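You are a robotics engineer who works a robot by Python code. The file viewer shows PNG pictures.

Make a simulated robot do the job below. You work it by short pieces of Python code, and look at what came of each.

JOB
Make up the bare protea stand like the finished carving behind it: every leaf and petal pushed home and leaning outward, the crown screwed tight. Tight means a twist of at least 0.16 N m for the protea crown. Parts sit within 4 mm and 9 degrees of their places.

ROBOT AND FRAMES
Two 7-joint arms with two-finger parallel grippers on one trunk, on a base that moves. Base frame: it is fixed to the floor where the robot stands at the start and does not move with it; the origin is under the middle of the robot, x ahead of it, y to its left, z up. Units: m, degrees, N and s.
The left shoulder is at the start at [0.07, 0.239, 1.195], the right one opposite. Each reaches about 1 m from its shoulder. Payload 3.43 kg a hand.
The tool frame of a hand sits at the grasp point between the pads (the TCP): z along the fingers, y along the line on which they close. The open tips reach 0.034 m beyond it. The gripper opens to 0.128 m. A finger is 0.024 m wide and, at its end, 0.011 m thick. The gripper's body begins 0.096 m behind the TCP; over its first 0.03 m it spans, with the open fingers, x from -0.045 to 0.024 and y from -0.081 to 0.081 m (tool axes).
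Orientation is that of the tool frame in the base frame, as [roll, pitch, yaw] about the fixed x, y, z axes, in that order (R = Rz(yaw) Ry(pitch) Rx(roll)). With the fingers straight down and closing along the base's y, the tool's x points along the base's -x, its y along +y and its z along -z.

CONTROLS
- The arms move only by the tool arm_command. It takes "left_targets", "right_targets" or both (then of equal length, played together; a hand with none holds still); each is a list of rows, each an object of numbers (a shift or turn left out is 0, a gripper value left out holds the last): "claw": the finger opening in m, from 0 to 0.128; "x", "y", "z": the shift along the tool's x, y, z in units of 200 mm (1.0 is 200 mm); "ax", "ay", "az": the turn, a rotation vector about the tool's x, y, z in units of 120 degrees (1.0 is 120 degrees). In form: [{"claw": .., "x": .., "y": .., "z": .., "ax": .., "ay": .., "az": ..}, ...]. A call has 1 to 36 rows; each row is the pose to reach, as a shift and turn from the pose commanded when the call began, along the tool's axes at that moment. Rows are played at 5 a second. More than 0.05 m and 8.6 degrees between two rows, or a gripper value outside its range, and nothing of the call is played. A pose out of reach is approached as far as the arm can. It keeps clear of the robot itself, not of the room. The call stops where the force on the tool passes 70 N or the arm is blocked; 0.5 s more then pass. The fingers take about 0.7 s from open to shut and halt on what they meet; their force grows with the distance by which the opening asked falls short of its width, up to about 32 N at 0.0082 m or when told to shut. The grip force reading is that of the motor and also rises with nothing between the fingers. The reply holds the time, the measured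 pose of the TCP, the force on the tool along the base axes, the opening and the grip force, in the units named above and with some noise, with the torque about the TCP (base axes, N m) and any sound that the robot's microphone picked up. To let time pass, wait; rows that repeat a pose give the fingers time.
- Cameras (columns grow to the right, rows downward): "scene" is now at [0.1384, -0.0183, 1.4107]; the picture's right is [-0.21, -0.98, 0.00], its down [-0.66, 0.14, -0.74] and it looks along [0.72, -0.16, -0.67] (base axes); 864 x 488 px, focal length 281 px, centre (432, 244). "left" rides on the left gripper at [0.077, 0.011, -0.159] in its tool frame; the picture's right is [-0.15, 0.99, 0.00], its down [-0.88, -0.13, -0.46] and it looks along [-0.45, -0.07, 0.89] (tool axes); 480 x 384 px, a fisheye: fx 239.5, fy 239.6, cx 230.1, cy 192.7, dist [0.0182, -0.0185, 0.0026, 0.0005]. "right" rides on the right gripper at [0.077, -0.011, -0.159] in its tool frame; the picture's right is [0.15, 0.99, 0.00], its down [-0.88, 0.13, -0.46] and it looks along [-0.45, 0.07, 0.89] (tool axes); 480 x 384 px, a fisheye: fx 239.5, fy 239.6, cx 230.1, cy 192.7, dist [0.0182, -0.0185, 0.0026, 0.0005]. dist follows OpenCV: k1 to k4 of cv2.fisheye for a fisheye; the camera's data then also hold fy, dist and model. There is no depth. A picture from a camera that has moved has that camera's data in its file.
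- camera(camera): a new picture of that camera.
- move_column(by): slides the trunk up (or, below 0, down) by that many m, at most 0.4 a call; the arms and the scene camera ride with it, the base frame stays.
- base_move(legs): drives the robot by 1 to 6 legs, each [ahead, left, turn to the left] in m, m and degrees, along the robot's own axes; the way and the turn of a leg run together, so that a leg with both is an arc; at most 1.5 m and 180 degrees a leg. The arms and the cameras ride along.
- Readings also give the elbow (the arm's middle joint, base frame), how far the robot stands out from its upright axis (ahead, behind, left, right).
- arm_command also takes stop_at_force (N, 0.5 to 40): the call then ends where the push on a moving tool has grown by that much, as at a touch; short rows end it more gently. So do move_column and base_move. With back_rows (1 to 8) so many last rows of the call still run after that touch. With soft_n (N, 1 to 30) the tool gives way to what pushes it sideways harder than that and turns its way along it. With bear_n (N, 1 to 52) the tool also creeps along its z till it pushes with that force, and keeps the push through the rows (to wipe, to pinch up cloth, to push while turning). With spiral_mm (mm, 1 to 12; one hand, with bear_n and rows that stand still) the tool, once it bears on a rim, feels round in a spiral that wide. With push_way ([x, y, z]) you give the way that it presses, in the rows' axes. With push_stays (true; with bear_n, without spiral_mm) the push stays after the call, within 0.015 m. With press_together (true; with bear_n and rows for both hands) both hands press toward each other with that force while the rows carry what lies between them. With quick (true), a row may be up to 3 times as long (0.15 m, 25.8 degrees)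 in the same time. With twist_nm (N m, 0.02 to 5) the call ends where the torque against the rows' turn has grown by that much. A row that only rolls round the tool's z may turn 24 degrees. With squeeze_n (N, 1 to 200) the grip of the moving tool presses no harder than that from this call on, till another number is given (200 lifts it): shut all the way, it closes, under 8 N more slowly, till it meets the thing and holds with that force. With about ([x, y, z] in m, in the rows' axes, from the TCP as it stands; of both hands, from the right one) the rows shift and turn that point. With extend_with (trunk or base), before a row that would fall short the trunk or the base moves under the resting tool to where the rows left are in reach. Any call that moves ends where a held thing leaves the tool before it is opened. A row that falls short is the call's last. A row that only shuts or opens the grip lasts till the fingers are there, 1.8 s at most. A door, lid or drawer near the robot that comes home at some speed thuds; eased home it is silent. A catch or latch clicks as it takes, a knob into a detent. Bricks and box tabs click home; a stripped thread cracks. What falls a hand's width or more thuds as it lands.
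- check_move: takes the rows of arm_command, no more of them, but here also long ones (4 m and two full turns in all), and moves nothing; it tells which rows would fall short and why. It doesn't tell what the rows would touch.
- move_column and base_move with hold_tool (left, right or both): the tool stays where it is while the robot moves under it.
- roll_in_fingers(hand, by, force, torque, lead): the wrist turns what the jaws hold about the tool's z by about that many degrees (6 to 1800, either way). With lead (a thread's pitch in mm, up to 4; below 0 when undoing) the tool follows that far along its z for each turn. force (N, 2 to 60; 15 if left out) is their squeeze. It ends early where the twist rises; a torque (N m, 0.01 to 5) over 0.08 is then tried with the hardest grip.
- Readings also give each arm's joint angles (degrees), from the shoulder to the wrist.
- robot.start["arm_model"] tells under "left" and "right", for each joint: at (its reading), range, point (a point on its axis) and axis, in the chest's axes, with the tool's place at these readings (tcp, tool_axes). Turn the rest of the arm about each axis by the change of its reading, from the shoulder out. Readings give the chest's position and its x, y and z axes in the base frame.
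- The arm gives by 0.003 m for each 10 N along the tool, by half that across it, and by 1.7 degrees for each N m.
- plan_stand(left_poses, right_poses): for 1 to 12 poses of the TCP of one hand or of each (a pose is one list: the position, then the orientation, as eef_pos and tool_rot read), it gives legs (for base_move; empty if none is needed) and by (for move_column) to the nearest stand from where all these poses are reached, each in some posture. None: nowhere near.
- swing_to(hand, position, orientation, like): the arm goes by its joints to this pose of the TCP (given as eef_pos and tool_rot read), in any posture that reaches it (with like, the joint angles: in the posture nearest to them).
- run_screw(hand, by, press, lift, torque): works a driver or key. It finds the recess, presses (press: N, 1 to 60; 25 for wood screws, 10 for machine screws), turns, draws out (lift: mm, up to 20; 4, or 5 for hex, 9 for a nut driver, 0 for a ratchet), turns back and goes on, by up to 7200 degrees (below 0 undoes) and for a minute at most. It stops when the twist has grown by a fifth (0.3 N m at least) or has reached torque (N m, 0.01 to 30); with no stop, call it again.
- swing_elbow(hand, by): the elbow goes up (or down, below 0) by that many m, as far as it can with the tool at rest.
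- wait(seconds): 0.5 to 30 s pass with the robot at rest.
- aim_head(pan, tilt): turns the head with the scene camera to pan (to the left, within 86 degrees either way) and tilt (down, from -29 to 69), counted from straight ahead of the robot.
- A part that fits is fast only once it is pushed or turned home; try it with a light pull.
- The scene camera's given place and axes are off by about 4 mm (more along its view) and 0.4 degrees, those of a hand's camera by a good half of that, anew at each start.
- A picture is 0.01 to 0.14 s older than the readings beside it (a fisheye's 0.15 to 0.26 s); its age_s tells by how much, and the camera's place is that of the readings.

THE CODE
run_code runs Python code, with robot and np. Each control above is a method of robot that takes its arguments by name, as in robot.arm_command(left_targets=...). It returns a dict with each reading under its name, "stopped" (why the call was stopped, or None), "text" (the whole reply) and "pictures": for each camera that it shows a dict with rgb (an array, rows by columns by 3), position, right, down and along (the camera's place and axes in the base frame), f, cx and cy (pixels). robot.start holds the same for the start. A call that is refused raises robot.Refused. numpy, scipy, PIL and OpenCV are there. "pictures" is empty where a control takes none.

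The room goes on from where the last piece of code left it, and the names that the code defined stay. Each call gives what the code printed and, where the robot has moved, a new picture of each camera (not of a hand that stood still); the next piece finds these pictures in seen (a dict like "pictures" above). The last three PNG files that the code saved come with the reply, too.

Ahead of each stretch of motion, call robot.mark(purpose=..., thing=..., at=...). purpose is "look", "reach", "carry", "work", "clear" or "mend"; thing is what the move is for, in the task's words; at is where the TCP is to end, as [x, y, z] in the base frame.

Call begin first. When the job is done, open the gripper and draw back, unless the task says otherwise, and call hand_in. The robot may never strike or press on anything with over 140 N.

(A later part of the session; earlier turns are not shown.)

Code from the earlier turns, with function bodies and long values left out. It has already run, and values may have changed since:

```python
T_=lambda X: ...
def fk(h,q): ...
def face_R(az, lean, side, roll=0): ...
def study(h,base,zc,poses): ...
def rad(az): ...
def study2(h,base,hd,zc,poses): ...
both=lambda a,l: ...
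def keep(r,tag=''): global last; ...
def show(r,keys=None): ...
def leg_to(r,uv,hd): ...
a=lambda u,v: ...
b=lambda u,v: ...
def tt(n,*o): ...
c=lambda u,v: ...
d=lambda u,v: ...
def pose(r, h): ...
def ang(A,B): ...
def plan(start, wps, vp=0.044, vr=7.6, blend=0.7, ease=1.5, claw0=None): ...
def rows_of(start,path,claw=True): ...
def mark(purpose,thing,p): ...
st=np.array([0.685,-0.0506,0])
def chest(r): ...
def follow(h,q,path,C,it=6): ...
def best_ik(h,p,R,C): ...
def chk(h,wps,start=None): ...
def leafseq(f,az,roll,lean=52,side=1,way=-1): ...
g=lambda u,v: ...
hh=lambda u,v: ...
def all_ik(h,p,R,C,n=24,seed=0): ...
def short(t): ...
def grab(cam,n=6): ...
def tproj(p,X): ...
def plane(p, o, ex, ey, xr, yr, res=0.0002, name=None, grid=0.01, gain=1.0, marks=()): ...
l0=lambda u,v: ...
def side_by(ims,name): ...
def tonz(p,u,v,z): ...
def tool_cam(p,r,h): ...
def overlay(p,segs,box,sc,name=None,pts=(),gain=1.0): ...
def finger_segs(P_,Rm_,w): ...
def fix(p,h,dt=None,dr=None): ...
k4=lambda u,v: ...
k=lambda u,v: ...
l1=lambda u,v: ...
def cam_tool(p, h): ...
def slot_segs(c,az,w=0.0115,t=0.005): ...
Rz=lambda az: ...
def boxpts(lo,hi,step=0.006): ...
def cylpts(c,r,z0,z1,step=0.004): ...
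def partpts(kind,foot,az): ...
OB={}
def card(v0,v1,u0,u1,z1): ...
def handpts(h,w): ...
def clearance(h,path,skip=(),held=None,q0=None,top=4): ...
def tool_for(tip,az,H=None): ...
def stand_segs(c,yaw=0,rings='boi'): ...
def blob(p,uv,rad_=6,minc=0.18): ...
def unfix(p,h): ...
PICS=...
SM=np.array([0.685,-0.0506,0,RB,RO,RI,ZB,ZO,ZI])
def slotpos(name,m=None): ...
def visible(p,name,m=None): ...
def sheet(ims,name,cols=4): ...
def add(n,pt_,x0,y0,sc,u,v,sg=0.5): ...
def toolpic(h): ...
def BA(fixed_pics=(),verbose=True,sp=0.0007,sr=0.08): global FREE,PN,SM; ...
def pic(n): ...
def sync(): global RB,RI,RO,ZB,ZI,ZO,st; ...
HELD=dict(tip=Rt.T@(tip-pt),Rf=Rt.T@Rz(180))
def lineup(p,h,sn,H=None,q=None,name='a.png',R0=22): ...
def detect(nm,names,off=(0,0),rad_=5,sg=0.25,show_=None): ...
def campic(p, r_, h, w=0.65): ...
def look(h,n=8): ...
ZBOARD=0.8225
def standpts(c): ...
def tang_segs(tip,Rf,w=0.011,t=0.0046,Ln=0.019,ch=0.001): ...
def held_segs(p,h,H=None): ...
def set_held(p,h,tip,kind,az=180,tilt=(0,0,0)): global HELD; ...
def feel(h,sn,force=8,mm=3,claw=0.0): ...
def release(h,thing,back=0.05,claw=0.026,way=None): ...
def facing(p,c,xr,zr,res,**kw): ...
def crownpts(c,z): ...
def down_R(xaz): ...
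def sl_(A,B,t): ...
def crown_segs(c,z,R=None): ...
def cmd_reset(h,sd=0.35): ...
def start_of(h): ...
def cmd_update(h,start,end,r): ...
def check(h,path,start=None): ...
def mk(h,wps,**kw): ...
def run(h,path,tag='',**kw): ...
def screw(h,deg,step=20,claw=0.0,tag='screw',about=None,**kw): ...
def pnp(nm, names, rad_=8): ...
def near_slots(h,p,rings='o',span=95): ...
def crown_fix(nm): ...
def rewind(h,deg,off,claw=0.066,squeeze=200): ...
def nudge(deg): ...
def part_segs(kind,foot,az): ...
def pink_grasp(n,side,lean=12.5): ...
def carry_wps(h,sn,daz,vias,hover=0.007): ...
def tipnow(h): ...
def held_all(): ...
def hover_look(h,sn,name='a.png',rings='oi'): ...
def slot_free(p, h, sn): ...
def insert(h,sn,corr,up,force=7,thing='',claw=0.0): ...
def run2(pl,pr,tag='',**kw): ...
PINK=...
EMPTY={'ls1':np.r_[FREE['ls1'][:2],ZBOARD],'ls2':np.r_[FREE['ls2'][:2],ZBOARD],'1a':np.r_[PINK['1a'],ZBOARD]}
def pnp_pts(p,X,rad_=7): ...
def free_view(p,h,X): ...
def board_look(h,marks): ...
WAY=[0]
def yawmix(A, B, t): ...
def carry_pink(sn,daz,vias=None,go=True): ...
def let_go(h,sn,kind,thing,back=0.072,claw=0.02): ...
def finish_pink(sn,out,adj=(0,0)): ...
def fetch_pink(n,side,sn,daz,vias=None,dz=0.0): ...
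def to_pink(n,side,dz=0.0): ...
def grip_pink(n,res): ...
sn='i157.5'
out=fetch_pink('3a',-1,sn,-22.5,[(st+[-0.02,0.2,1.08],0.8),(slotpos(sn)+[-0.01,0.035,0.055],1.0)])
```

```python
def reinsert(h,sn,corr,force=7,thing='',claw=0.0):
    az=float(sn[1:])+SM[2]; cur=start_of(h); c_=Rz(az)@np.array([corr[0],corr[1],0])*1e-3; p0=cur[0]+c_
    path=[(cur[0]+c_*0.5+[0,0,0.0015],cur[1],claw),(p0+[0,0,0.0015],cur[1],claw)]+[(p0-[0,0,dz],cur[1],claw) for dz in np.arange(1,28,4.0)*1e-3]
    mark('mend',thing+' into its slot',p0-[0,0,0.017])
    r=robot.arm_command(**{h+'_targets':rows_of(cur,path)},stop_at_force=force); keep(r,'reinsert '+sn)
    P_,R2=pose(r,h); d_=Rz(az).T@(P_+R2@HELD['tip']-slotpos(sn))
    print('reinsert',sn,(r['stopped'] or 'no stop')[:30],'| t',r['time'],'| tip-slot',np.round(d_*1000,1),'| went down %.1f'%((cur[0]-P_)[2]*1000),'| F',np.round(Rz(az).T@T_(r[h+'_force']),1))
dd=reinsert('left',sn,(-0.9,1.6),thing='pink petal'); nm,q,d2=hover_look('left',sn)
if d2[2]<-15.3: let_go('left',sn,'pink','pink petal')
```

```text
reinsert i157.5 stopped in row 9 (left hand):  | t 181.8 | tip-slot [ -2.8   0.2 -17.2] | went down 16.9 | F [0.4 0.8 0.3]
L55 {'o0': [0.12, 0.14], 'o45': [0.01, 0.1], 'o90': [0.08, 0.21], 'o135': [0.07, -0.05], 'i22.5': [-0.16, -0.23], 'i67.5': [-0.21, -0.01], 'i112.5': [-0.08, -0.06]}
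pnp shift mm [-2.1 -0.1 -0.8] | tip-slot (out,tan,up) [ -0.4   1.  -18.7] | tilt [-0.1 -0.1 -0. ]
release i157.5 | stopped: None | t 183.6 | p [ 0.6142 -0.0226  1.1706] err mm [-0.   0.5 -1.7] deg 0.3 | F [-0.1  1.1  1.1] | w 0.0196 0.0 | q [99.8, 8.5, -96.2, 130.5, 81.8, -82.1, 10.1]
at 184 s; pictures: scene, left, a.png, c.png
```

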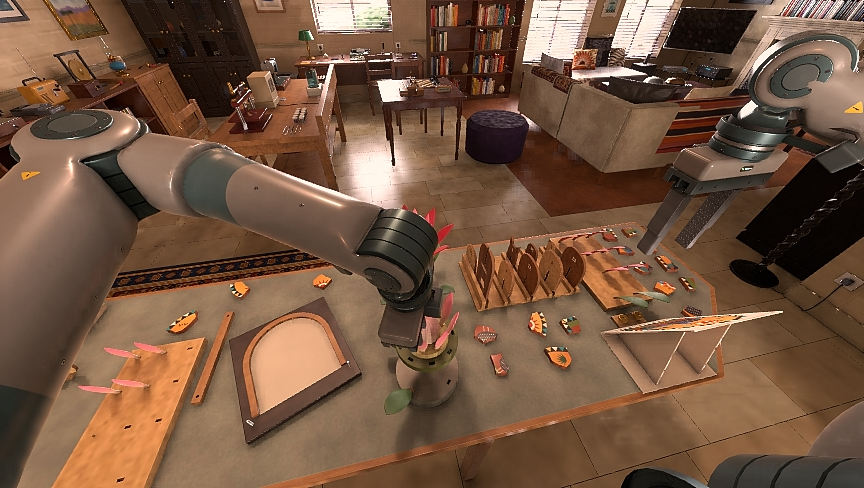

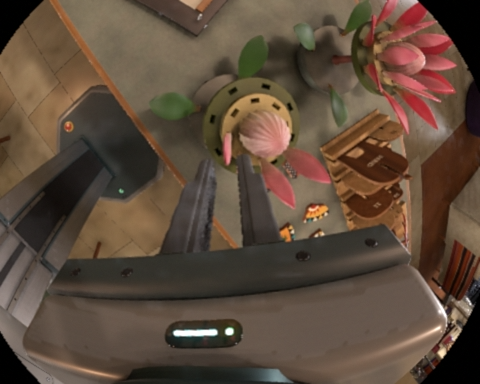

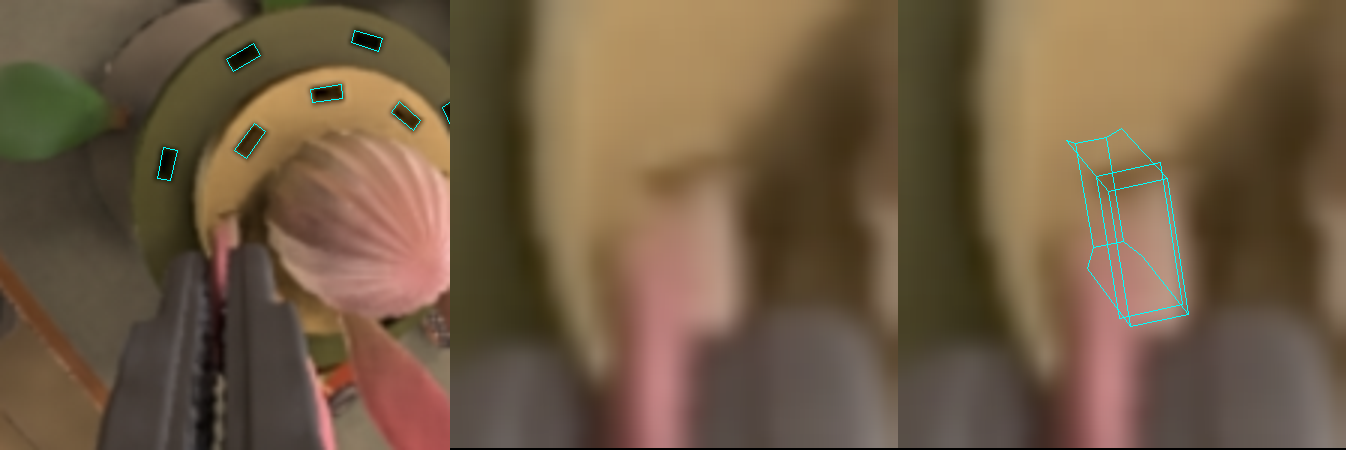

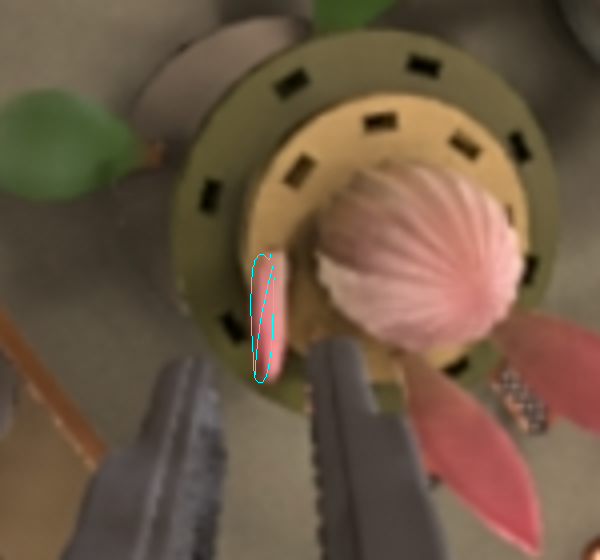

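```python
def bar_row(p,cols=(226,227,228),rows=(137,150)):
    g=(p['rgb'].astype(float)@[0.4,0.45,0.15])[rows[0]:rows[1],list(cols)].mean(1); i=int(np.argmin(g[:11])); bg=np.median(g[max(0,i-6):max(1,i-2)]); half=(bg+g[i])/2
    j=i
    while j>0 and g[j]<half: j-=1
    return rows[0]+j+(g[j]-half)/(g[j]-g[j+1]),g[i]/bg
for n in ('L36','L42','L47','L52'): print(n,bar_row(PICS[n][0]))
```

```text
L36 (np.float64(144.2118320610687), np.float64(0.504767959313414))
L42 (np.float64(142.25552161654136), np.float64(0.5348596347778686))
L47 (np.float64(144.02320954907162), np.float64(0.4903701995156268))
L52 (np.float64(142.99870838117107), np.float64(0.45393187882593006))
at 184 s; pictures: none, as the robot has not moved
```

```python
def grip_pink(n,res):
    err,Rg=res; cur=start_of('left'); mv=np.linalg.norm(err)>0.002; p_=cur[0]+(err if mv else 0)
    r=run('left',([(p_,cur[1],0.018)] if mv else [])+[(p_,cur[1],0.0)],'grip '+n); print('M',T_(r['left_wrist_torque']))
    nm,q=board_look('left',EMPTY); set_held(q,'left',np.r_[PINK[n],ZBOARD-0.017],'pink')
    row,ct=bar_row(q); x=0.0006+(144.2-row)*0.00092; print('bar',round(row,2),round(ct,2),'x mm %.1f'%(x*1000))
    if abs(x-HELD['tip'][0])<0.002 and ct<0.75: HELD['tip'][0]=x
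    HELD['tip'][1]=(HELD['tip'][1]-0.0019)/2
    overlay(q,slot_segs((*PINK[n],ZBOARD),0),(212,134,242,164),12,'b.png',gain=1.2)
    del OB['p'+n]; EMPTY[n]=np.r_[PINK[n],ZBOARD]; return r
sn='i112.5'; out=fetch_pink('2b',-1,sn,-67.5,[(st+[0,0.22,1.075],0.8),(slotpos(sn)+[-0.008,0.03,0.05],1.0)])
```

```text
23 OK p2b-finger 12@23 | i157.5-finger 25@1 | p2c-finger 42@23 | boardL-finger 47@23
at 2b | stopped: None | t 189.4 | p [0.7803 0.6809 0.9091] err mm [ 0.8 -0.1  1.1] deg 0.2 | F [ 0.4 -0.5  0.1] | w 0.0262 0.0 | q [76.0, 70.4, -112.1, 74.4, 94.2, -42.1, -86.2] 
L57 board res [[-0.1, -0.2], [-0.1, -0.2], [0.0, 0.7]] shift [-1.   1.   0.4]
to go mm [ 0.5 -1.5 -2. ]
grip 2b | stopped: None | t 190.1 | p [0.7803 0.6797 0.9101] err mm [-0.4  0.2  3. ] deg 0.3 | F [0.1 0.9 3.6] | w 0.0045 32.1 | q [75.9, 70.2, -112.2, 74.5, 93.8, -42.1, -85.7] 
M [ 0.0918  0.0409 -0.02  ]
L58 board res [[-0.0, -0.1], [-0.2, -0.3], [-0.0, 0.7]] shift [-1.1  0.4  0.2]
in hand [ 0.0001 -0.002   0.1066]
bar 143.46 0.52 x mm 1.3
23 OK lat 0.4 stand-held 8@20 | crown-held 12@20 | i157.5-held 17@20 | i157.5-finger 22@20 | crown-finger 32@20
carry | stopped: None | t 196.1 | p [0.6583 0.0066 1.1237] err mm [-0.4  0.7 -4.6] deg 0.1 | F [ 0.7 -0.4 -0.2] | w 0.0045 32.0 | q [94.8, 19.2, -101.6, 126.5, 78.7, -69.9, -49.0] 
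L59 {'o0': [0.01, 0.03], 'o45': [0.06, 0.16], 'o90': [0.08, 0.1], 'o315': [0.25, 0.21], 'i22.5': [-0.13, 0.02], 'i67.5': [-0.11, -0.03], 'i337.5': [-0.1, -0.29]}
pnp shift mm [-1.9 -0.5  0.3] | tip-slot (out,tan,up) [1.4 2.8 2.9] | tilt [-0.   0.1 -0. ]
at 196 s; pictures: scene, left, c.png, b.png, a.png
```

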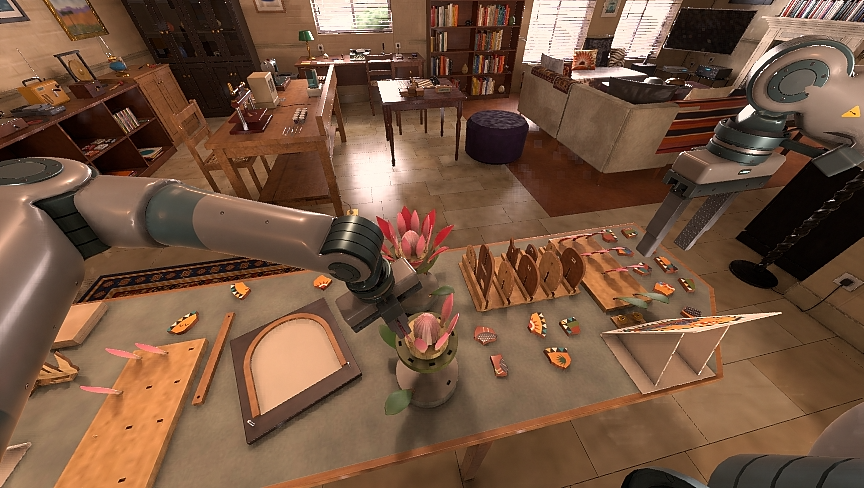

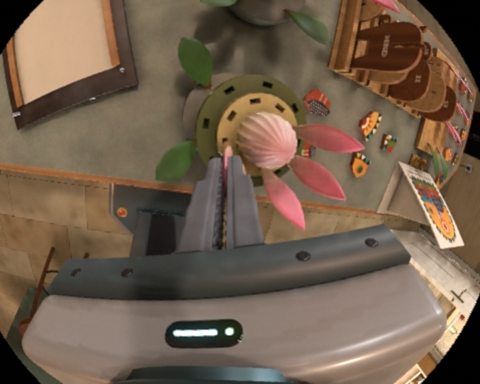

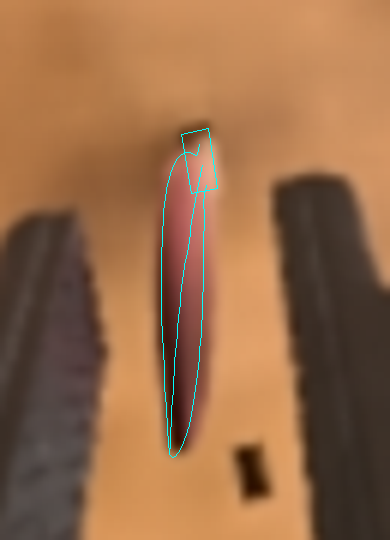

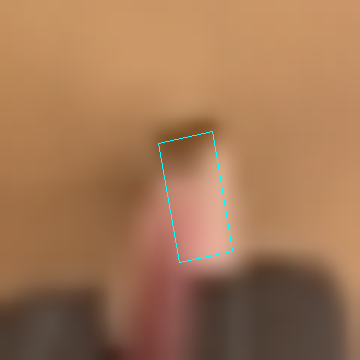

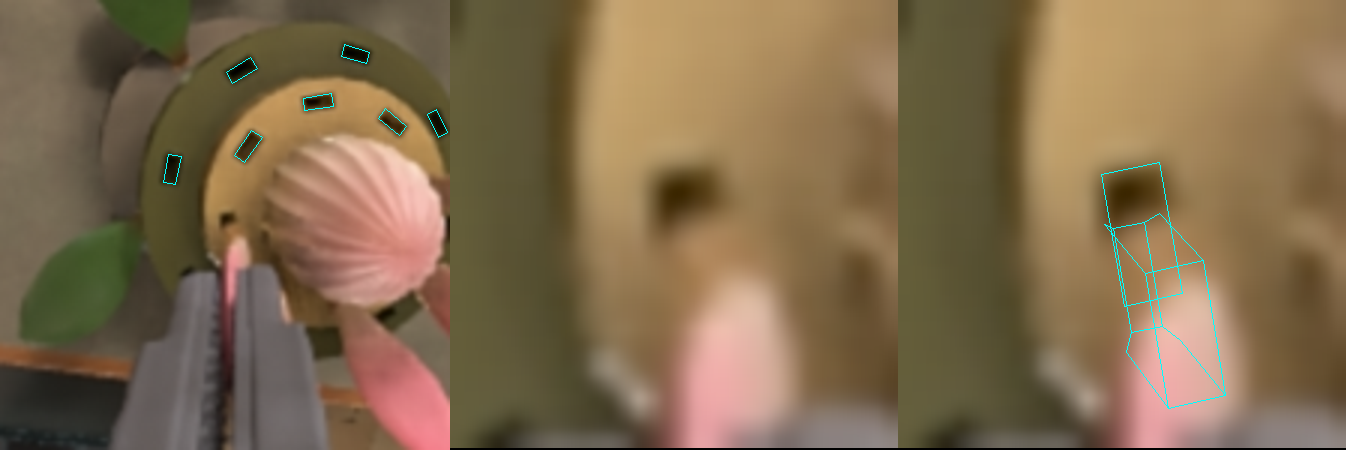

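```python
def insert(h,sn,corr,up,force=7,thing='',claw=0.0):
    az=float(sn[1:])+SM[2]; cur=start_of(h); c_=Rz(az)@np.array([corr[0],corr[1],0])*1e-3; p0=cur[0]+c_
    dzs=[max(0,up-4)*0.6e-3,max(0.5,up-2.5)*1e-3]+list(np.arange(up+1,up+30,4.0)*1e-3)
    path=[(p0-[0,0,dz],cur[1],claw) for dz in dzs]
    mark('work',thing+' into its slot',p0-[0,0,up*1e-3+0.017])
    r=robot.arm_command(**{h+'_targets':rows_of(cur,path)},stop_at_force=force); keep(r,'insert '+sn)
    P_,R2=pose(r,h); d_=Rz(az).T@(P_+R2@HELD['tip']-slotpos(sn))
    print('insert',sn,(r['stopped'] or 'no stop')[:30],'| t',r['time'],'| tip-slot (out,tan,up)',np.round(d_*1000,1),'| went down %.1f of %.1f'%((cur[0]-P_)[2]*1000,up+17),'| F',np.round(Rz(az).T@T_(r[h+'_force']),1),'| w',r[h+'_grip_width'])
    return d_
ok=finish_pink(sn,out)
```

```text
insert i112.5 stopped in row 10 (left hand): | t 198.7 | tip-slot (out,tan,up) [ -1.4  -2.  -18.1] | went down 20.4 of 19.9 | F [0.7 0.7 0.6] | w 0.0045
L60 {'o0': [0.0, 0.09], 'o45': [0.05, 0.19], 'o90': [0.14, -0.08], 'o315': [0.19, 0.15], 'i22.5': [-0.07, 0.15], 'i67.5': [-0.25, -0.13], 'i337.5': [-0.15, -0.27]}
pnp shift mm [-1.6  0.3 -0.4] | tip-slot (out,tan,up) [  0.1  -0.6 -18.1] | tilt [ 0.1 -0.1  0. ]
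release i112.5 | stopped: None | t 200.5 | p [0.6534 0.0193 1.1733] err mm [-1.6 -0.1 -0.3] deg 0.2 | F [ 0.   0.5 -1.1] | w 0.0205 0.0 | q [99.0, 21.5, -97.5, 128.2, 85.7, -72.0, -50.7]
at 200 s; pictures: scene, left, a.png, c.png
```

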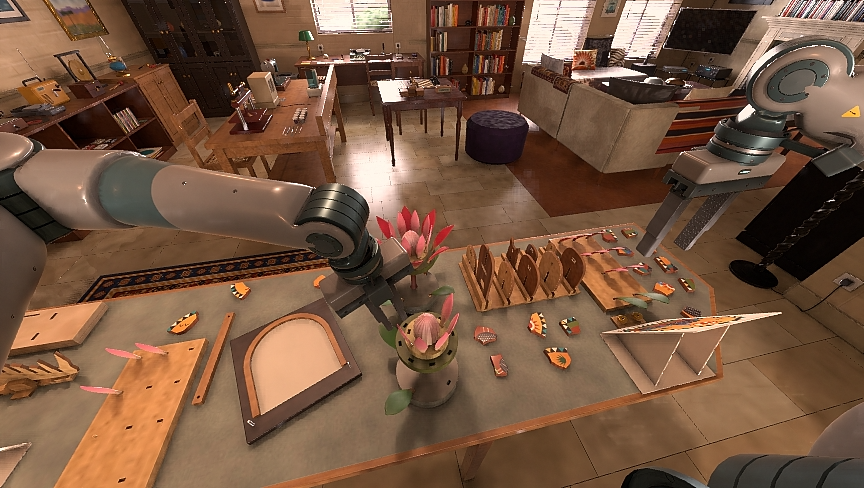

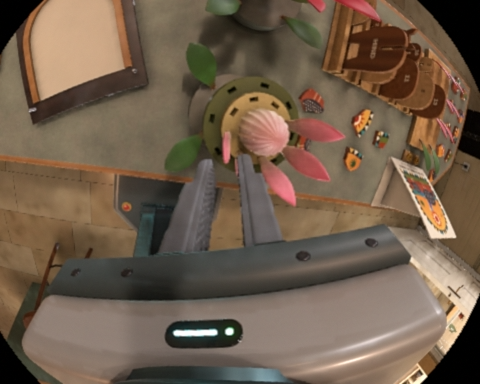

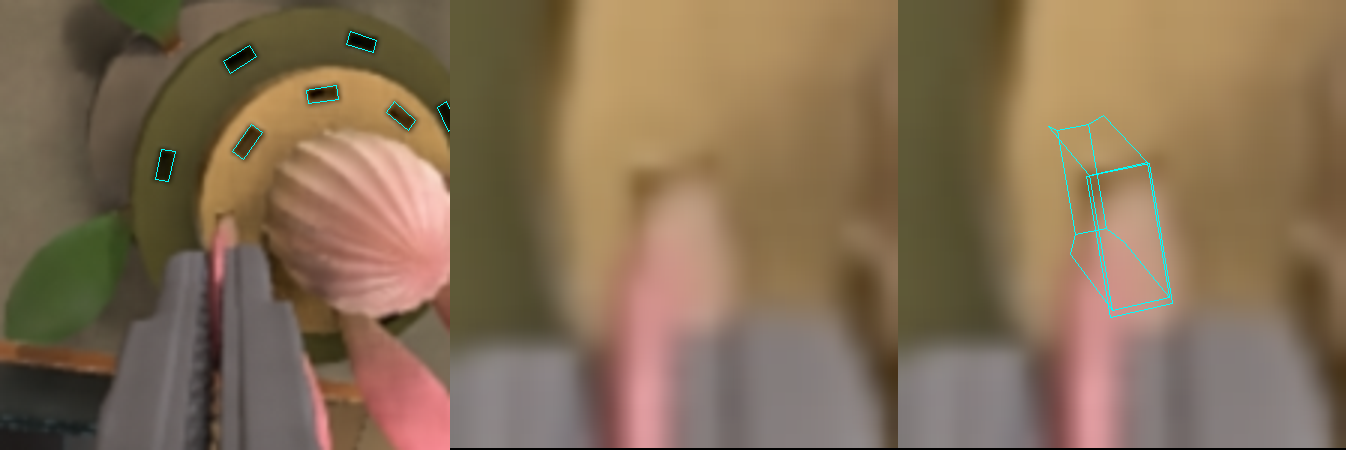

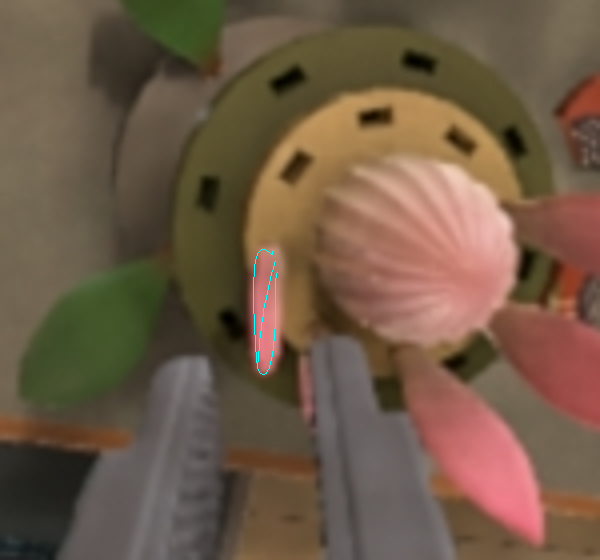

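```python
def grip_pink(n,res):
    err,Rg=res; cur=start_of('left'); mv=np.linalg.norm(err)>0.0035; p_=cur[0]+(err if mv else 0)
    r=run('left',([(p_,cur[1],0.024)]*2 if mv else [])+[(p_,cur[1],0.0)],'grip '+n); print('M',T_(r['left_wrist_torque']))
    nm,q=board_look('left',EMPTY); set_held(q,'left',np.r_[PINK[n],ZBOARD-0.017],'pink')
    row,ct=bar_row(q); x=0.0006+(144.2-row)*0.00092; print('bar',round(row,2),round(ct,2),'x mm %.1f'%(x*1000))
    if abs(x-HELD['tip'][0])<0.002 and ct<0.75: HELD['tip'][0]=0.75*x+0.25*HELD['tip'][0]
    HELD['tip'][1]=(HELD['tip'][1]-0.0019)/2
    overlay(q,slot_segs((*PINK[n],ZBOARD),0),(212,134,242,164),12,'b.png',gain=1.2)
    del OB['p'+n]; EMPTY[n]=np.r_[PINK[n],ZBOARD]; return r
sn='i67.5'; out=fetch_pink('3b',-1,sn,-112.5,[(st+[0.05,0.22,1.075],0.8),(slotpos(sn)+[0.01,0.03,0.05],1.0)])
```

```text
22 OK p3b-finger 12@22 | i112.5-finger 28@1 | p3c-finger 42@22 | boardL-finger 47@22
at 3b | stopped: None | t 206.0 | p [0.8762 0.6801 0.9062] err mm [ 1.5 -0.5 -1.8] deg 0.2 | F [-0.3  0.2  0.2] | w 0.0263 0.1 | q [71.6, 56.0, -104.8, 49.8, 104.7, -48.1, -99.6] 
L62 board res [[-0.1, -0.5], [-0.1, 0.2]] shift [-0.9  1.1 -0.2]
to go mm [-0.1 -1.4  1.9]
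grip 3b | stopped: None | t 206.6 | p [0.8759 0.6797 0.9062] err mm [-0.3 -0.4  0. ] deg 0.3 | F [-0.5 -0.7  0.3] | w 0.0045 32.5 | q [71.6, 56.0, -104.8, 49.8, 104.7, -48.2, -99.5] 
M [0.0318 0.0632 0.01  ]
L63 board res [[-0.2, -0.4], [0.1, 0.3]] shift [-0.3  0.3  0. ]
in hand [ 0.     -0.0019  0.1028]
bar 144.43 0.47 x mm 0.4
24 OK lat 0.4 stand-held 8@21 | crown-held 12@21 | i112.5-held 18@21 | i112.5-finger 22@21 | crown-finger 28@21
carry | stopped: None | t 212.6 | p [0.7087 0.005  1.1237] err mm [ 0.6 -0.1 -1. ] deg 0.2 | F [ 0.2 -0.3 -0.1] | w 0.0045 31.9 | q [92.8, 20.1, -99.9, 111.3, 93.8, -69.3, -113.4] 
L64 {'o0': [-0.05, 0.1], 'o45': [0.08, 0.18], 'o315': [0.0, -0.05], 'i22.5': [0.03, -0.07], 'i337.5': [0.02, 0.01]}
pnp shift mm [-1.6  0.2  0.4] | tip-slot (out,tan,up) [-0.1  1.   6.4] | tilt [-0.1  0.1  0.1]
at 213 s; pictures: scene, left, c.png, b.png, a.png
```

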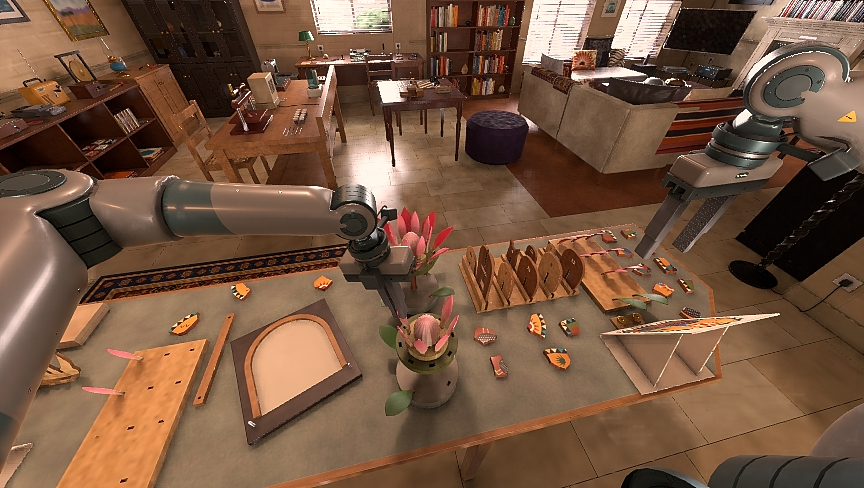

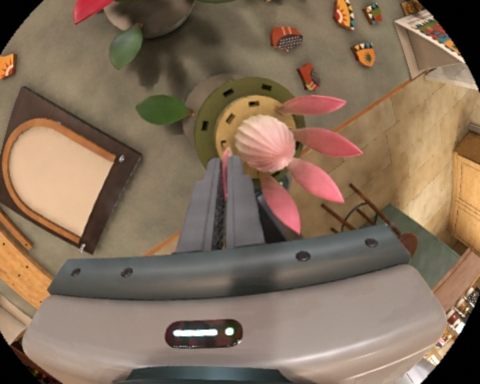

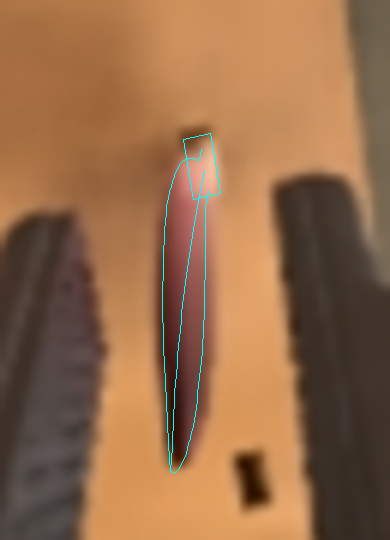

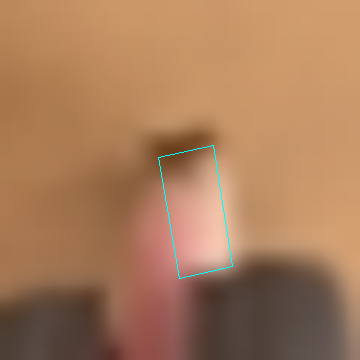

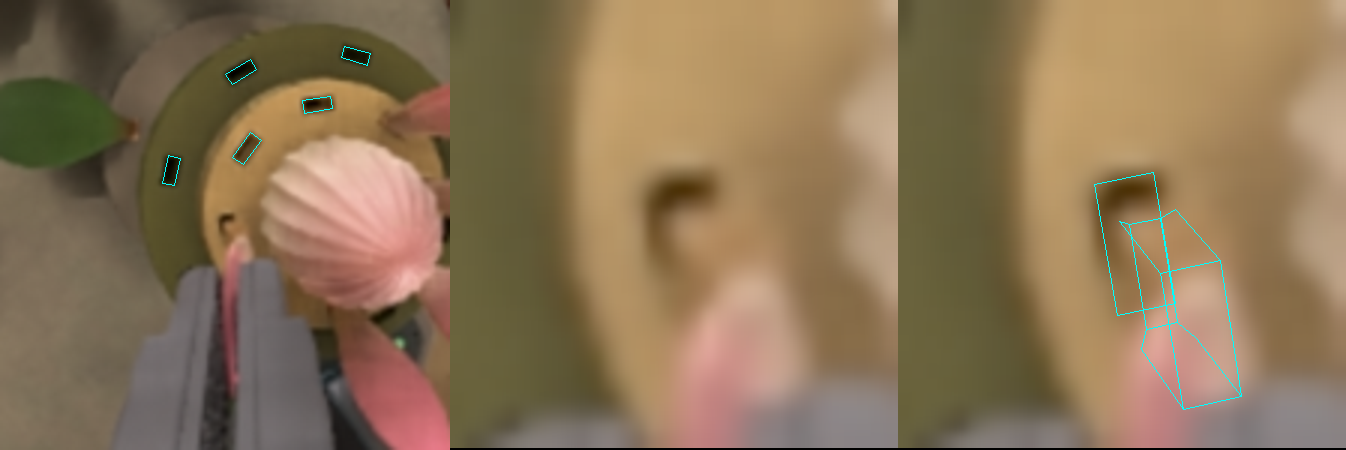

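```python
ok=finish_pink(sn,out,(0,0.5))
```

```text
insert i67.5 stopped in row 10 (left hand): | t 215.2 | tip-slot (out,tan,up) [  1.3  -1.2 -17.7] | went down 23.8 of 23.4 | F [-0.9  0.9  2.3] | w 0.0048
L65 {'o0': [0.09, 0.14], 'o45': [0.29, 0.09], 'o315': [-0.0, -0.16], 'i22.5': [-0.18, -0.08], 'i337.5': [-0.1, 0.17]}
pnp shift mm [-1.8  0.3  0. ] | tip-slot (out,tan,up) [  1.1   0.7 -17.1] | tilt [0.1 0.2 0. ]
release i67.5 | stopped: None | t 217.0 | p [0.7149 0.0207 1.1699] err mm [-1.1  0.6 -0.4] deg 0.1 | F [-0.  -0.2  0. ] | w 0.0196 0.1 | q [95.5, 22.4, -96.8, 111.5, 98.4, -72.4, -115.7]
at 217 s; pictures: scene, left, a.png, c.png
```

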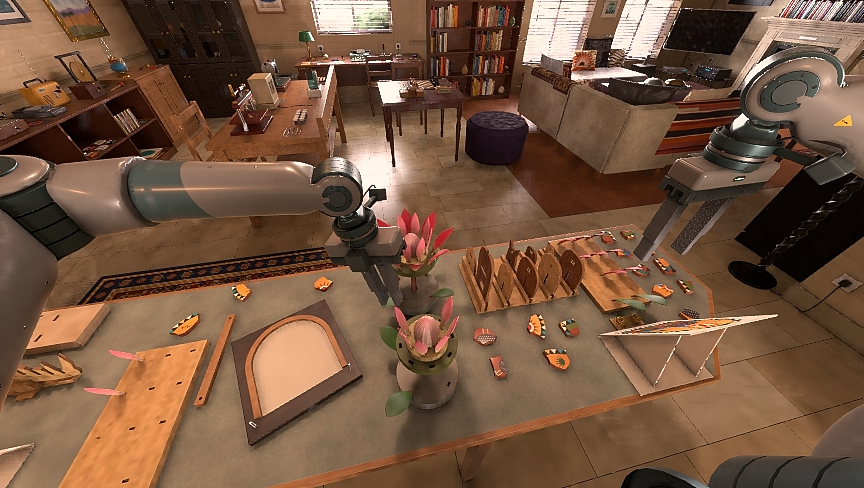

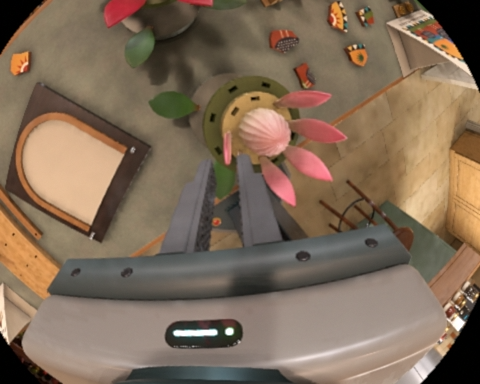

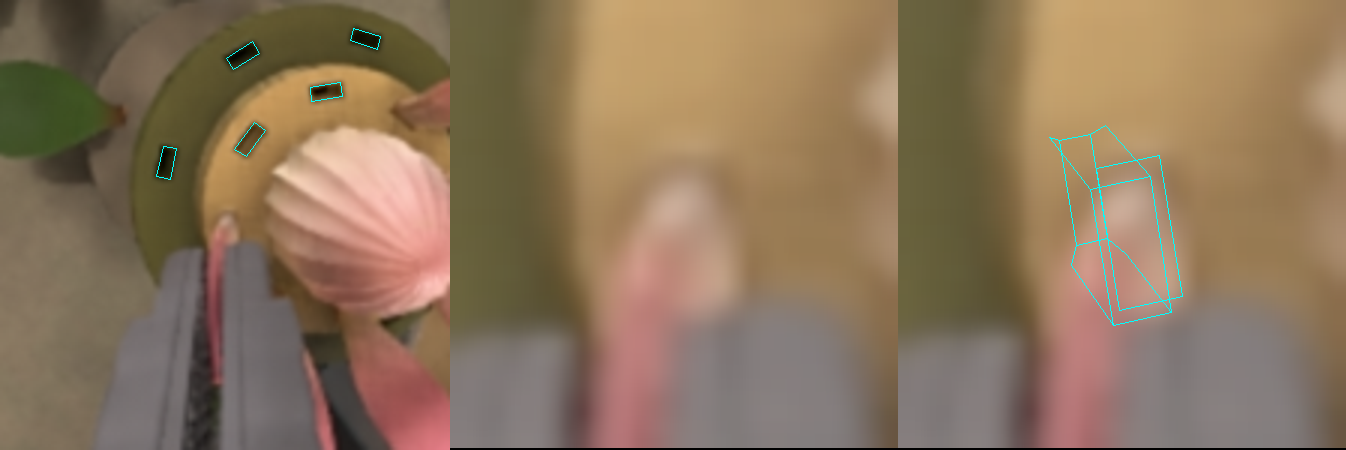

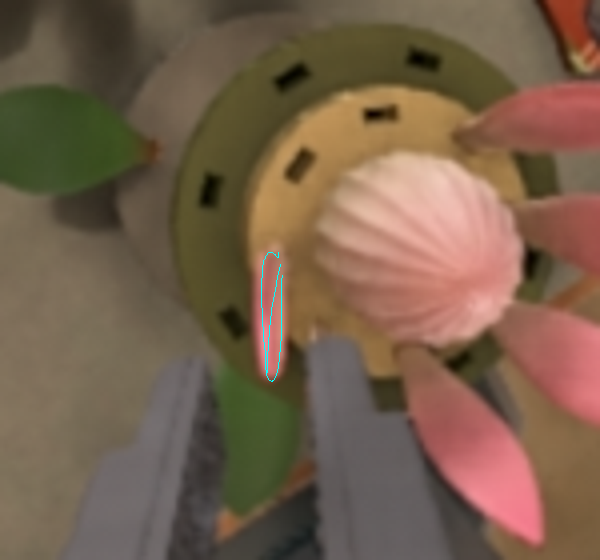

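```python
sn='i337.5'; res=to_pink('2c',-1)
if res is not None and np.linalg.norm(res[0])<0.006:
    r=grip_pink('2c',res)
    out=carry_pink(sn,157.5,[(st+[0.03,0.25,1.14],0.7),(st+[0.04,0.06,1.15],0.97),(slotpos(sn)+[0.008,0.0,0.11],1.0)],go=False)
```

```text
24 OK p2c-finger 12@24 | i67.5-finger 25@1 | i112.5-finger 45@1 | boardL-finger 47@24
at 2c | stopped: None | t 223.0 | p [0.7807 0.7459 0.9101] err mm [ 1.2 -1.2  2.1] deg 0.2 | F [ 0.9 -0.4 -0.4] | w 0.0262 0.1 | q [71.4, 67.5, -110.7, 58.5, 109.5, -42.1, -105.4] 
L67 board res [[-0.2, -0.4], [-0.1, 0.2]] shift [-0.9  1.2 -0.5]
to go mm [ 0.1 -0.2 -1.3]
grip 2c | stopped: None | t 224.0 | p [0.7803 0.7455 0.91  ] err mm [-0.4 -0.4 -0.1] deg 0.2 | F [ 0.3 -0.3  1. ] | w 0.0043 31.8 | q [71.4, 67.5, -110.7, 58.6, 109.4, -42.1, -105.3] 
M [ 0.0126 -0.0064  0.    ]
L68 board res [[-0.1, -0.4], [-0.1, 0.4]] shift [-0.7  0.3 -0.4]
in hand [ 0.0013 -0.002   0.1058]
bar 143.27 0.47 x mm 1.5
30 OK lat 0.4 stand-held 8@27 | crown-held 12@27 | i292.5-held 18@27 | i292.5-finger 24@27 | crown-finger 31@27
at 224 s; pictures: scene, left, c.png, b.png
```

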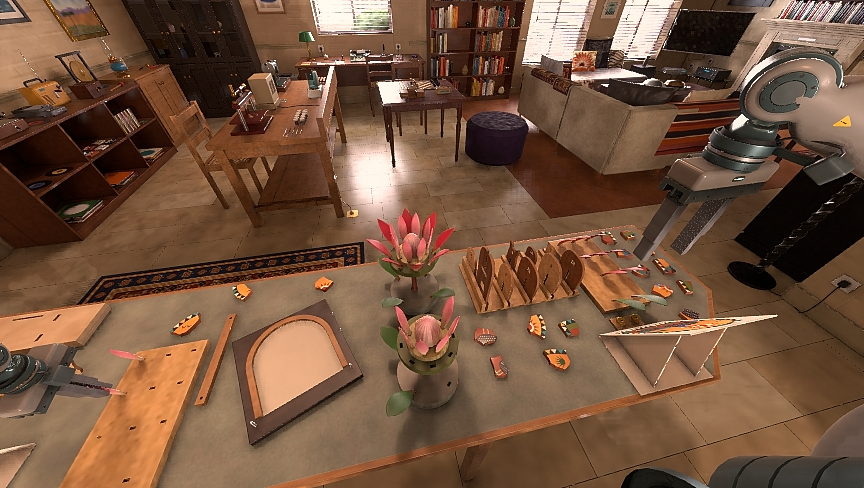

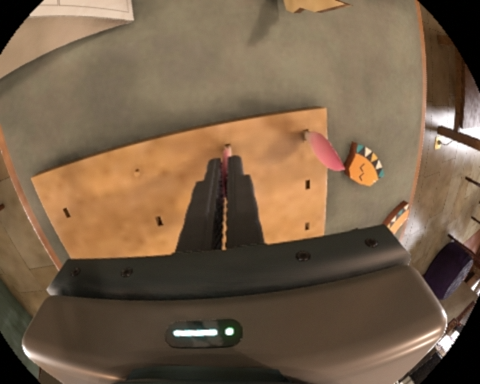

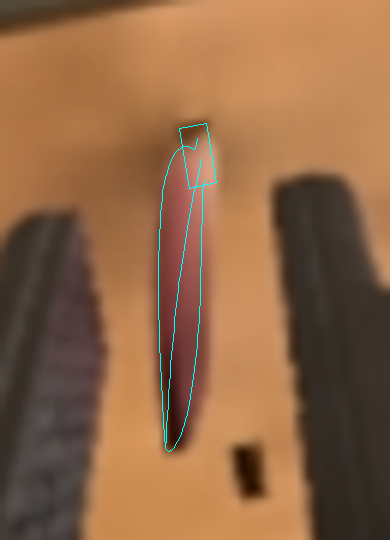

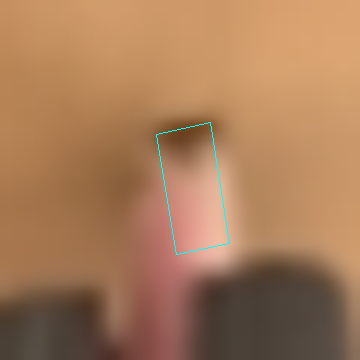

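```python
out=carry_pink(sn,157.5,[(st+[0.03,0.25,1.14],0.7),(st+[0.04,0.06,1.15],0.97),(slotpos(sn)+[0.008,0.0,0.11],1.0)])
```

```text
30 OK lat 0.4 stand-held 8@27 | crown-held 12@27 | i292.5-held 18@27 | i292.5-finger 24@27 | crown-finger 31@27
carry | stopped: None | t 231.5 | p [ 0.7404 -0.075   1.1266] err mm [-1.6  0.5 -1. ] deg 0.2 | F [-0.5  0.3  0.6] | w 0.0042 31.7 | q [95.9, -1.5, -105.0, 83.2, 108.3, -82.2, 147.8] 
L69 {'o270': [-0.08, 0.09], 'o315': [0.11, -0.12]}
pnp shift mm [-0.4 -0.1 -0.2] | tip-slot (out,tan,up) [-2.1 -0.6  5.8] | tilt [ 0.2 -0.   0.1]
at 231 s; pictures: scene, left, a.png
```

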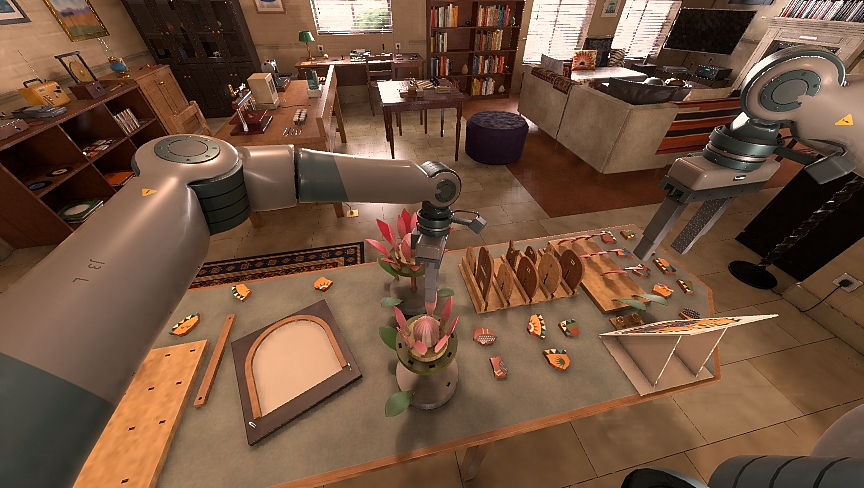

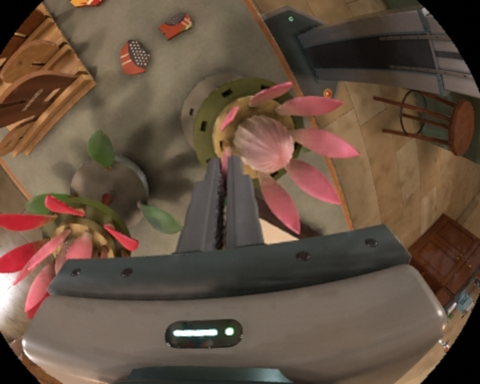

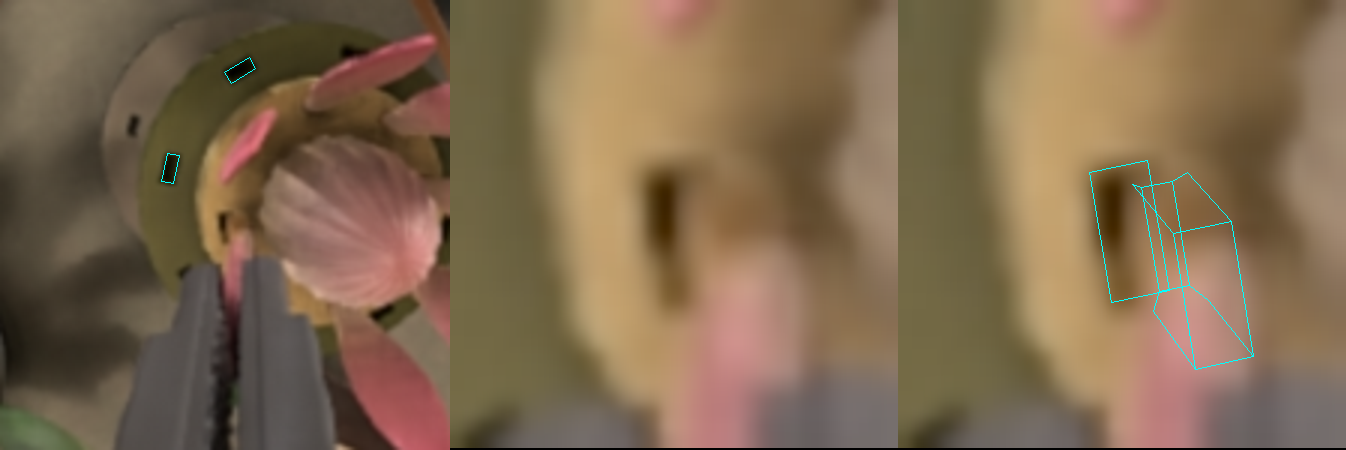

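```python
ok=finish_pink(sn,out,(0,0.2))
```

```text
insert i337.5 stopped in row 6 (left hand):  | t 233.1 | tip-slot (out,tan,up) [ 0.4  1.3 -1.2] | went down 7.3 of 22.8 | F [-1.8  0.1  2.1] | w 0.0042
L70 {'o270': [-0.06, 0.03], 'o315': [0.15, 0.0]}
pnp shift mm [-0.6  0.7  0.1] | tip-slot (out,tan,up) [ 0.   1.5 -1.2] | tilt [0.1 0.3 0.1]
at 233 s; pictures: scene, left, a.png
```

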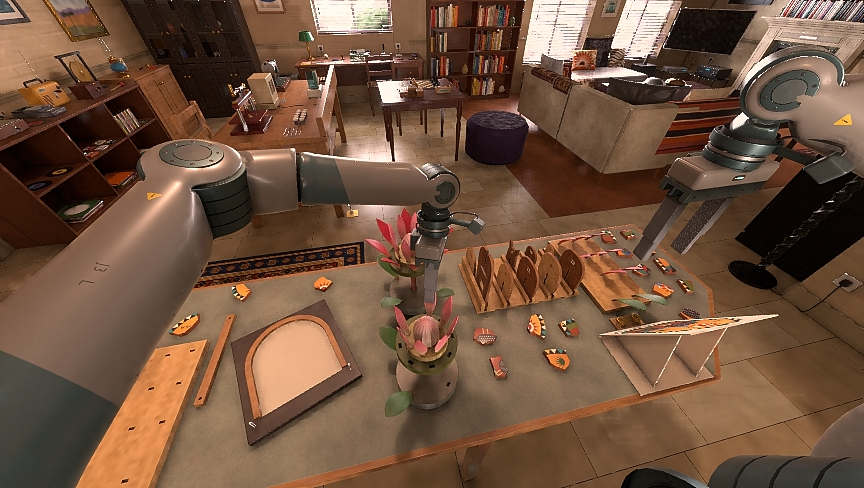

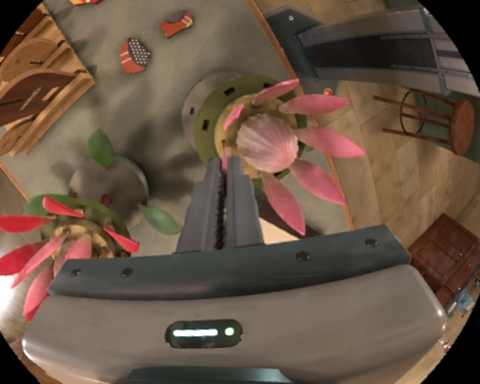

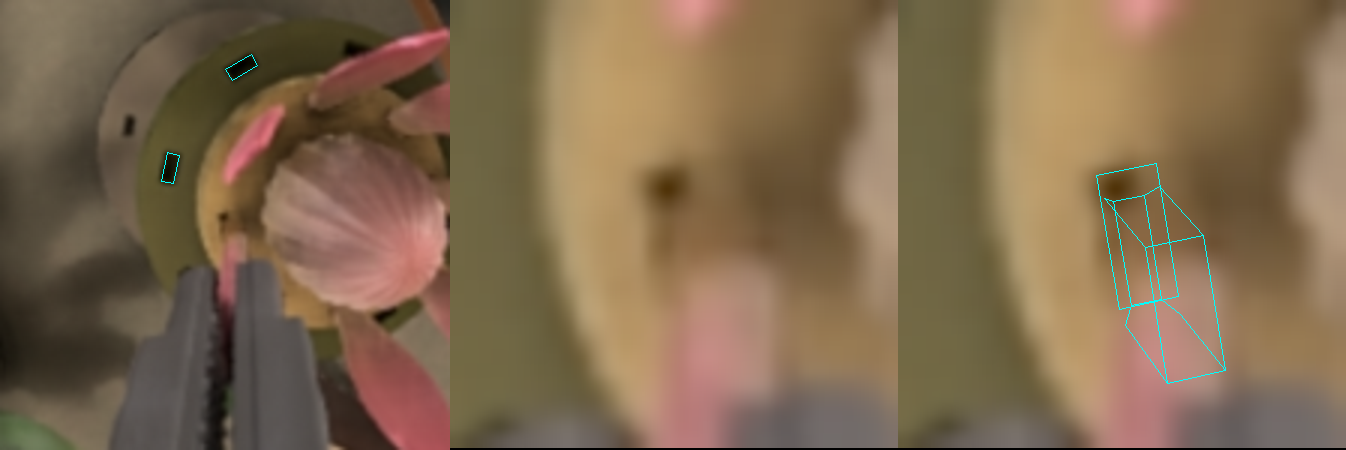

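```python
dd=reinsert('left',sn,(0.3,-1.4),thing='pink petal'); nm,q,d2=hover_look('left',sn)
if d2[2]<-15.3: let_go('left',sn,'pink','pink petal',back=0.078)
```

```text
reinsert i337.5 stopped in row 9 (left hand):  | t 235.6 | tip-slot [ -0.3  -0.1 -17.1] | went down 16.0 | F [-1.8 -0.1  1.8]
L71 {'o270': [-0.18, 0.22], 'o315': [0.18, -0.24]}
pnp shift mm [-0.1 -0.  -0.4] | tip-slot (out,tan,up) [  0.   -0.  -17.3] | tilt [0.2 0.5 0.1]
release i337.5 | stopped: None | t 237.6 | p [ 0.7583 -0.082   1.1779] err mm [ 0.4  0.6 -1.6] deg 0.2 | F [-0.5  0.5 -0.1] | w 0.0204 0.0 | q [98.5, -2.2, -100.9, 78.9, 110.5, -87.8, 145.3]
at 238 s; pictures: scene, left, a.png, c.png
```

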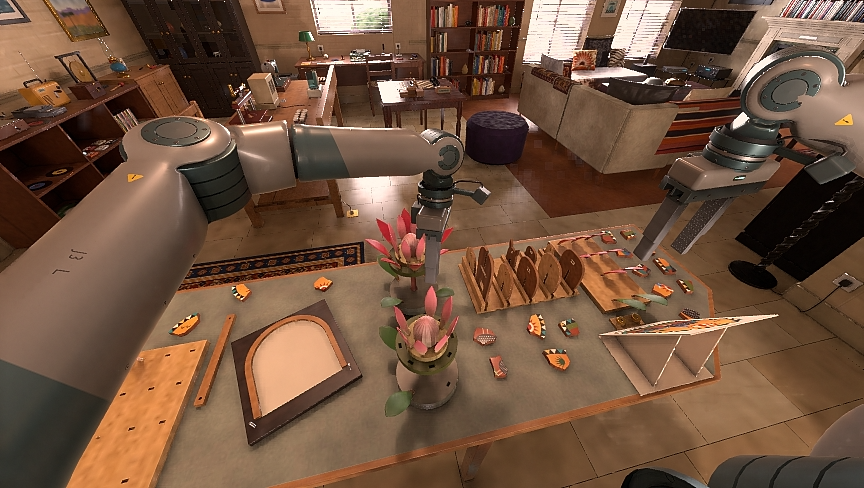

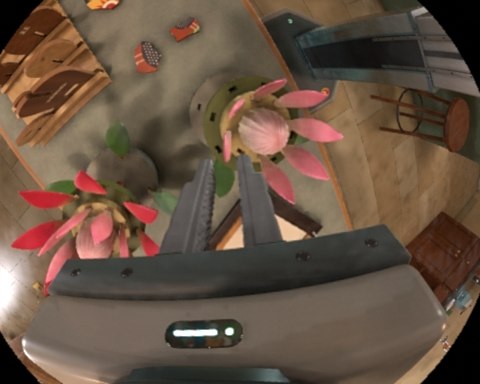

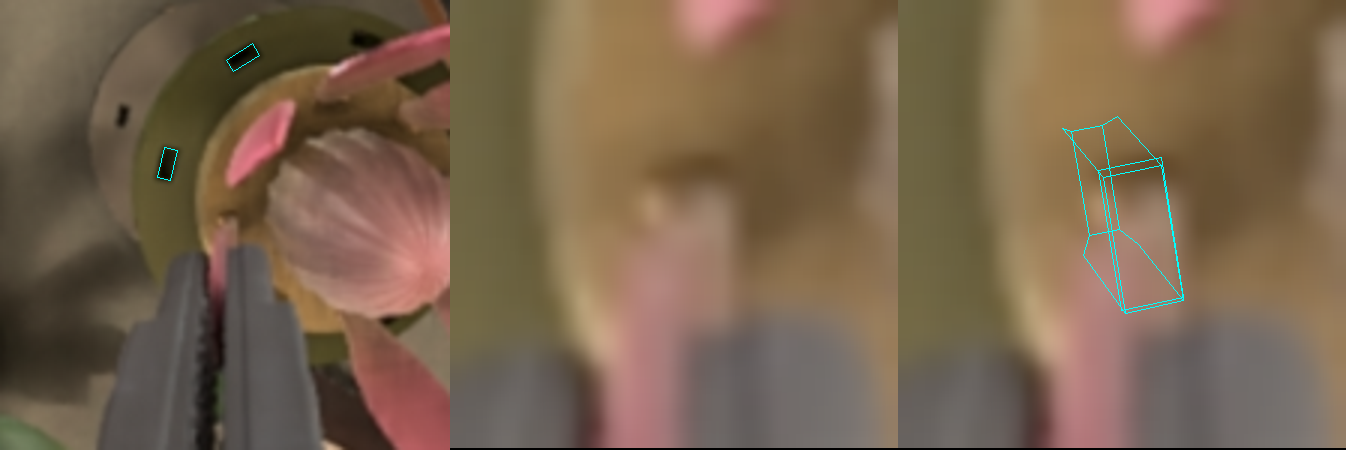

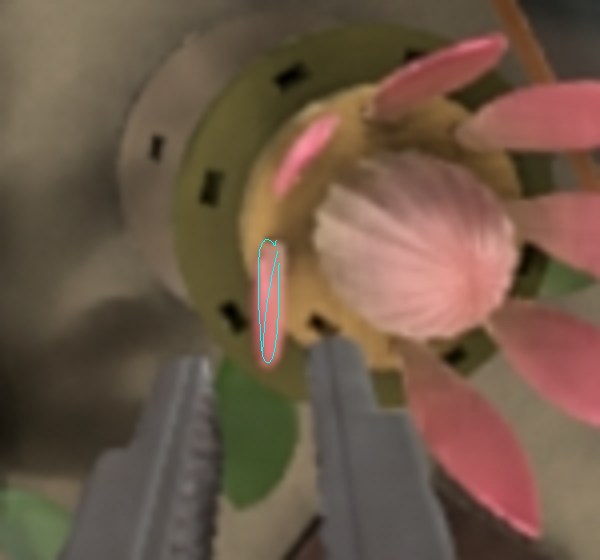

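```python
res=to_pink('3c',1)
if res is not None and np.linalg.norm(res[0])<0.0035:
    cur=start_of('left'); r=run('left',[(cur[0],cur[1],0.0)],'grip 3c'); print('M',T_(r['left_wrist_torque']))
    nm,q=board_look('left',EMPTY); set_held(q,'left',np.r_[PINK['3c'],ZBOARD-0.017],'pink'); print(bar_row(q,cols=(228,229,230)))
    overlay(q,slot_segs((*PINK['3c'],ZBOARD),0),(212,134,242,164),16,'b.png',gain=1.2)
```

```text
25 OK p3c-finger 12@25 | i337.5-finger 31@1 | i67.5-finger 46@3 | boardL-finger 47@25
at 3c | stopped: None | t 243.3 | p [0.8732 0.7492 0.9069] err mm [-1.5  2.5 -1.1] deg 0.1 | F [ 0.4  0.1 -0.1] | w 0.0258 0.1 | q [66.2, 47.5, -101.7, 20.3, 120.8, -54.4, 55.4] 
L73 board res [[0.0, 0.4], [-0.2, 0.5], [-0.1, -0.7], [0.1, -0.0], [-0.1, -0.5], [-0.0, 0.1]] shift [ 0.2 -0.4  0.1]
to go mm [ 1.  -2.1  1. ]
grip 3c | stopped: None | t 244.0 | p [0.8757 0.7482 0.9062] err mm [ 2.4 -1.  -0.7] deg 0.1 | F [-0.2  0.2 -0.4] | w 0.0047 31.9 | q [66.3, 47.5, -101.9, 20.4, 120.8, -54.4, 55.6] 
M [ 0.0663 -0.0413  0.01  ]
L74 board res [[0.1, 0.3], [-0.1, 0.7], [-0.2, -0.7], [0.3, 0.1], [-0.1, -0.4], [-0.1, 0.0]] shift [-1.3  0.2  0.7]
in hand [0.0017 0.0017 0.1037]
(np.float64(145.03515625), np.float64(0.6470319634703195))
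at 244 s; pictures: scene, left, c.png, b.png
```

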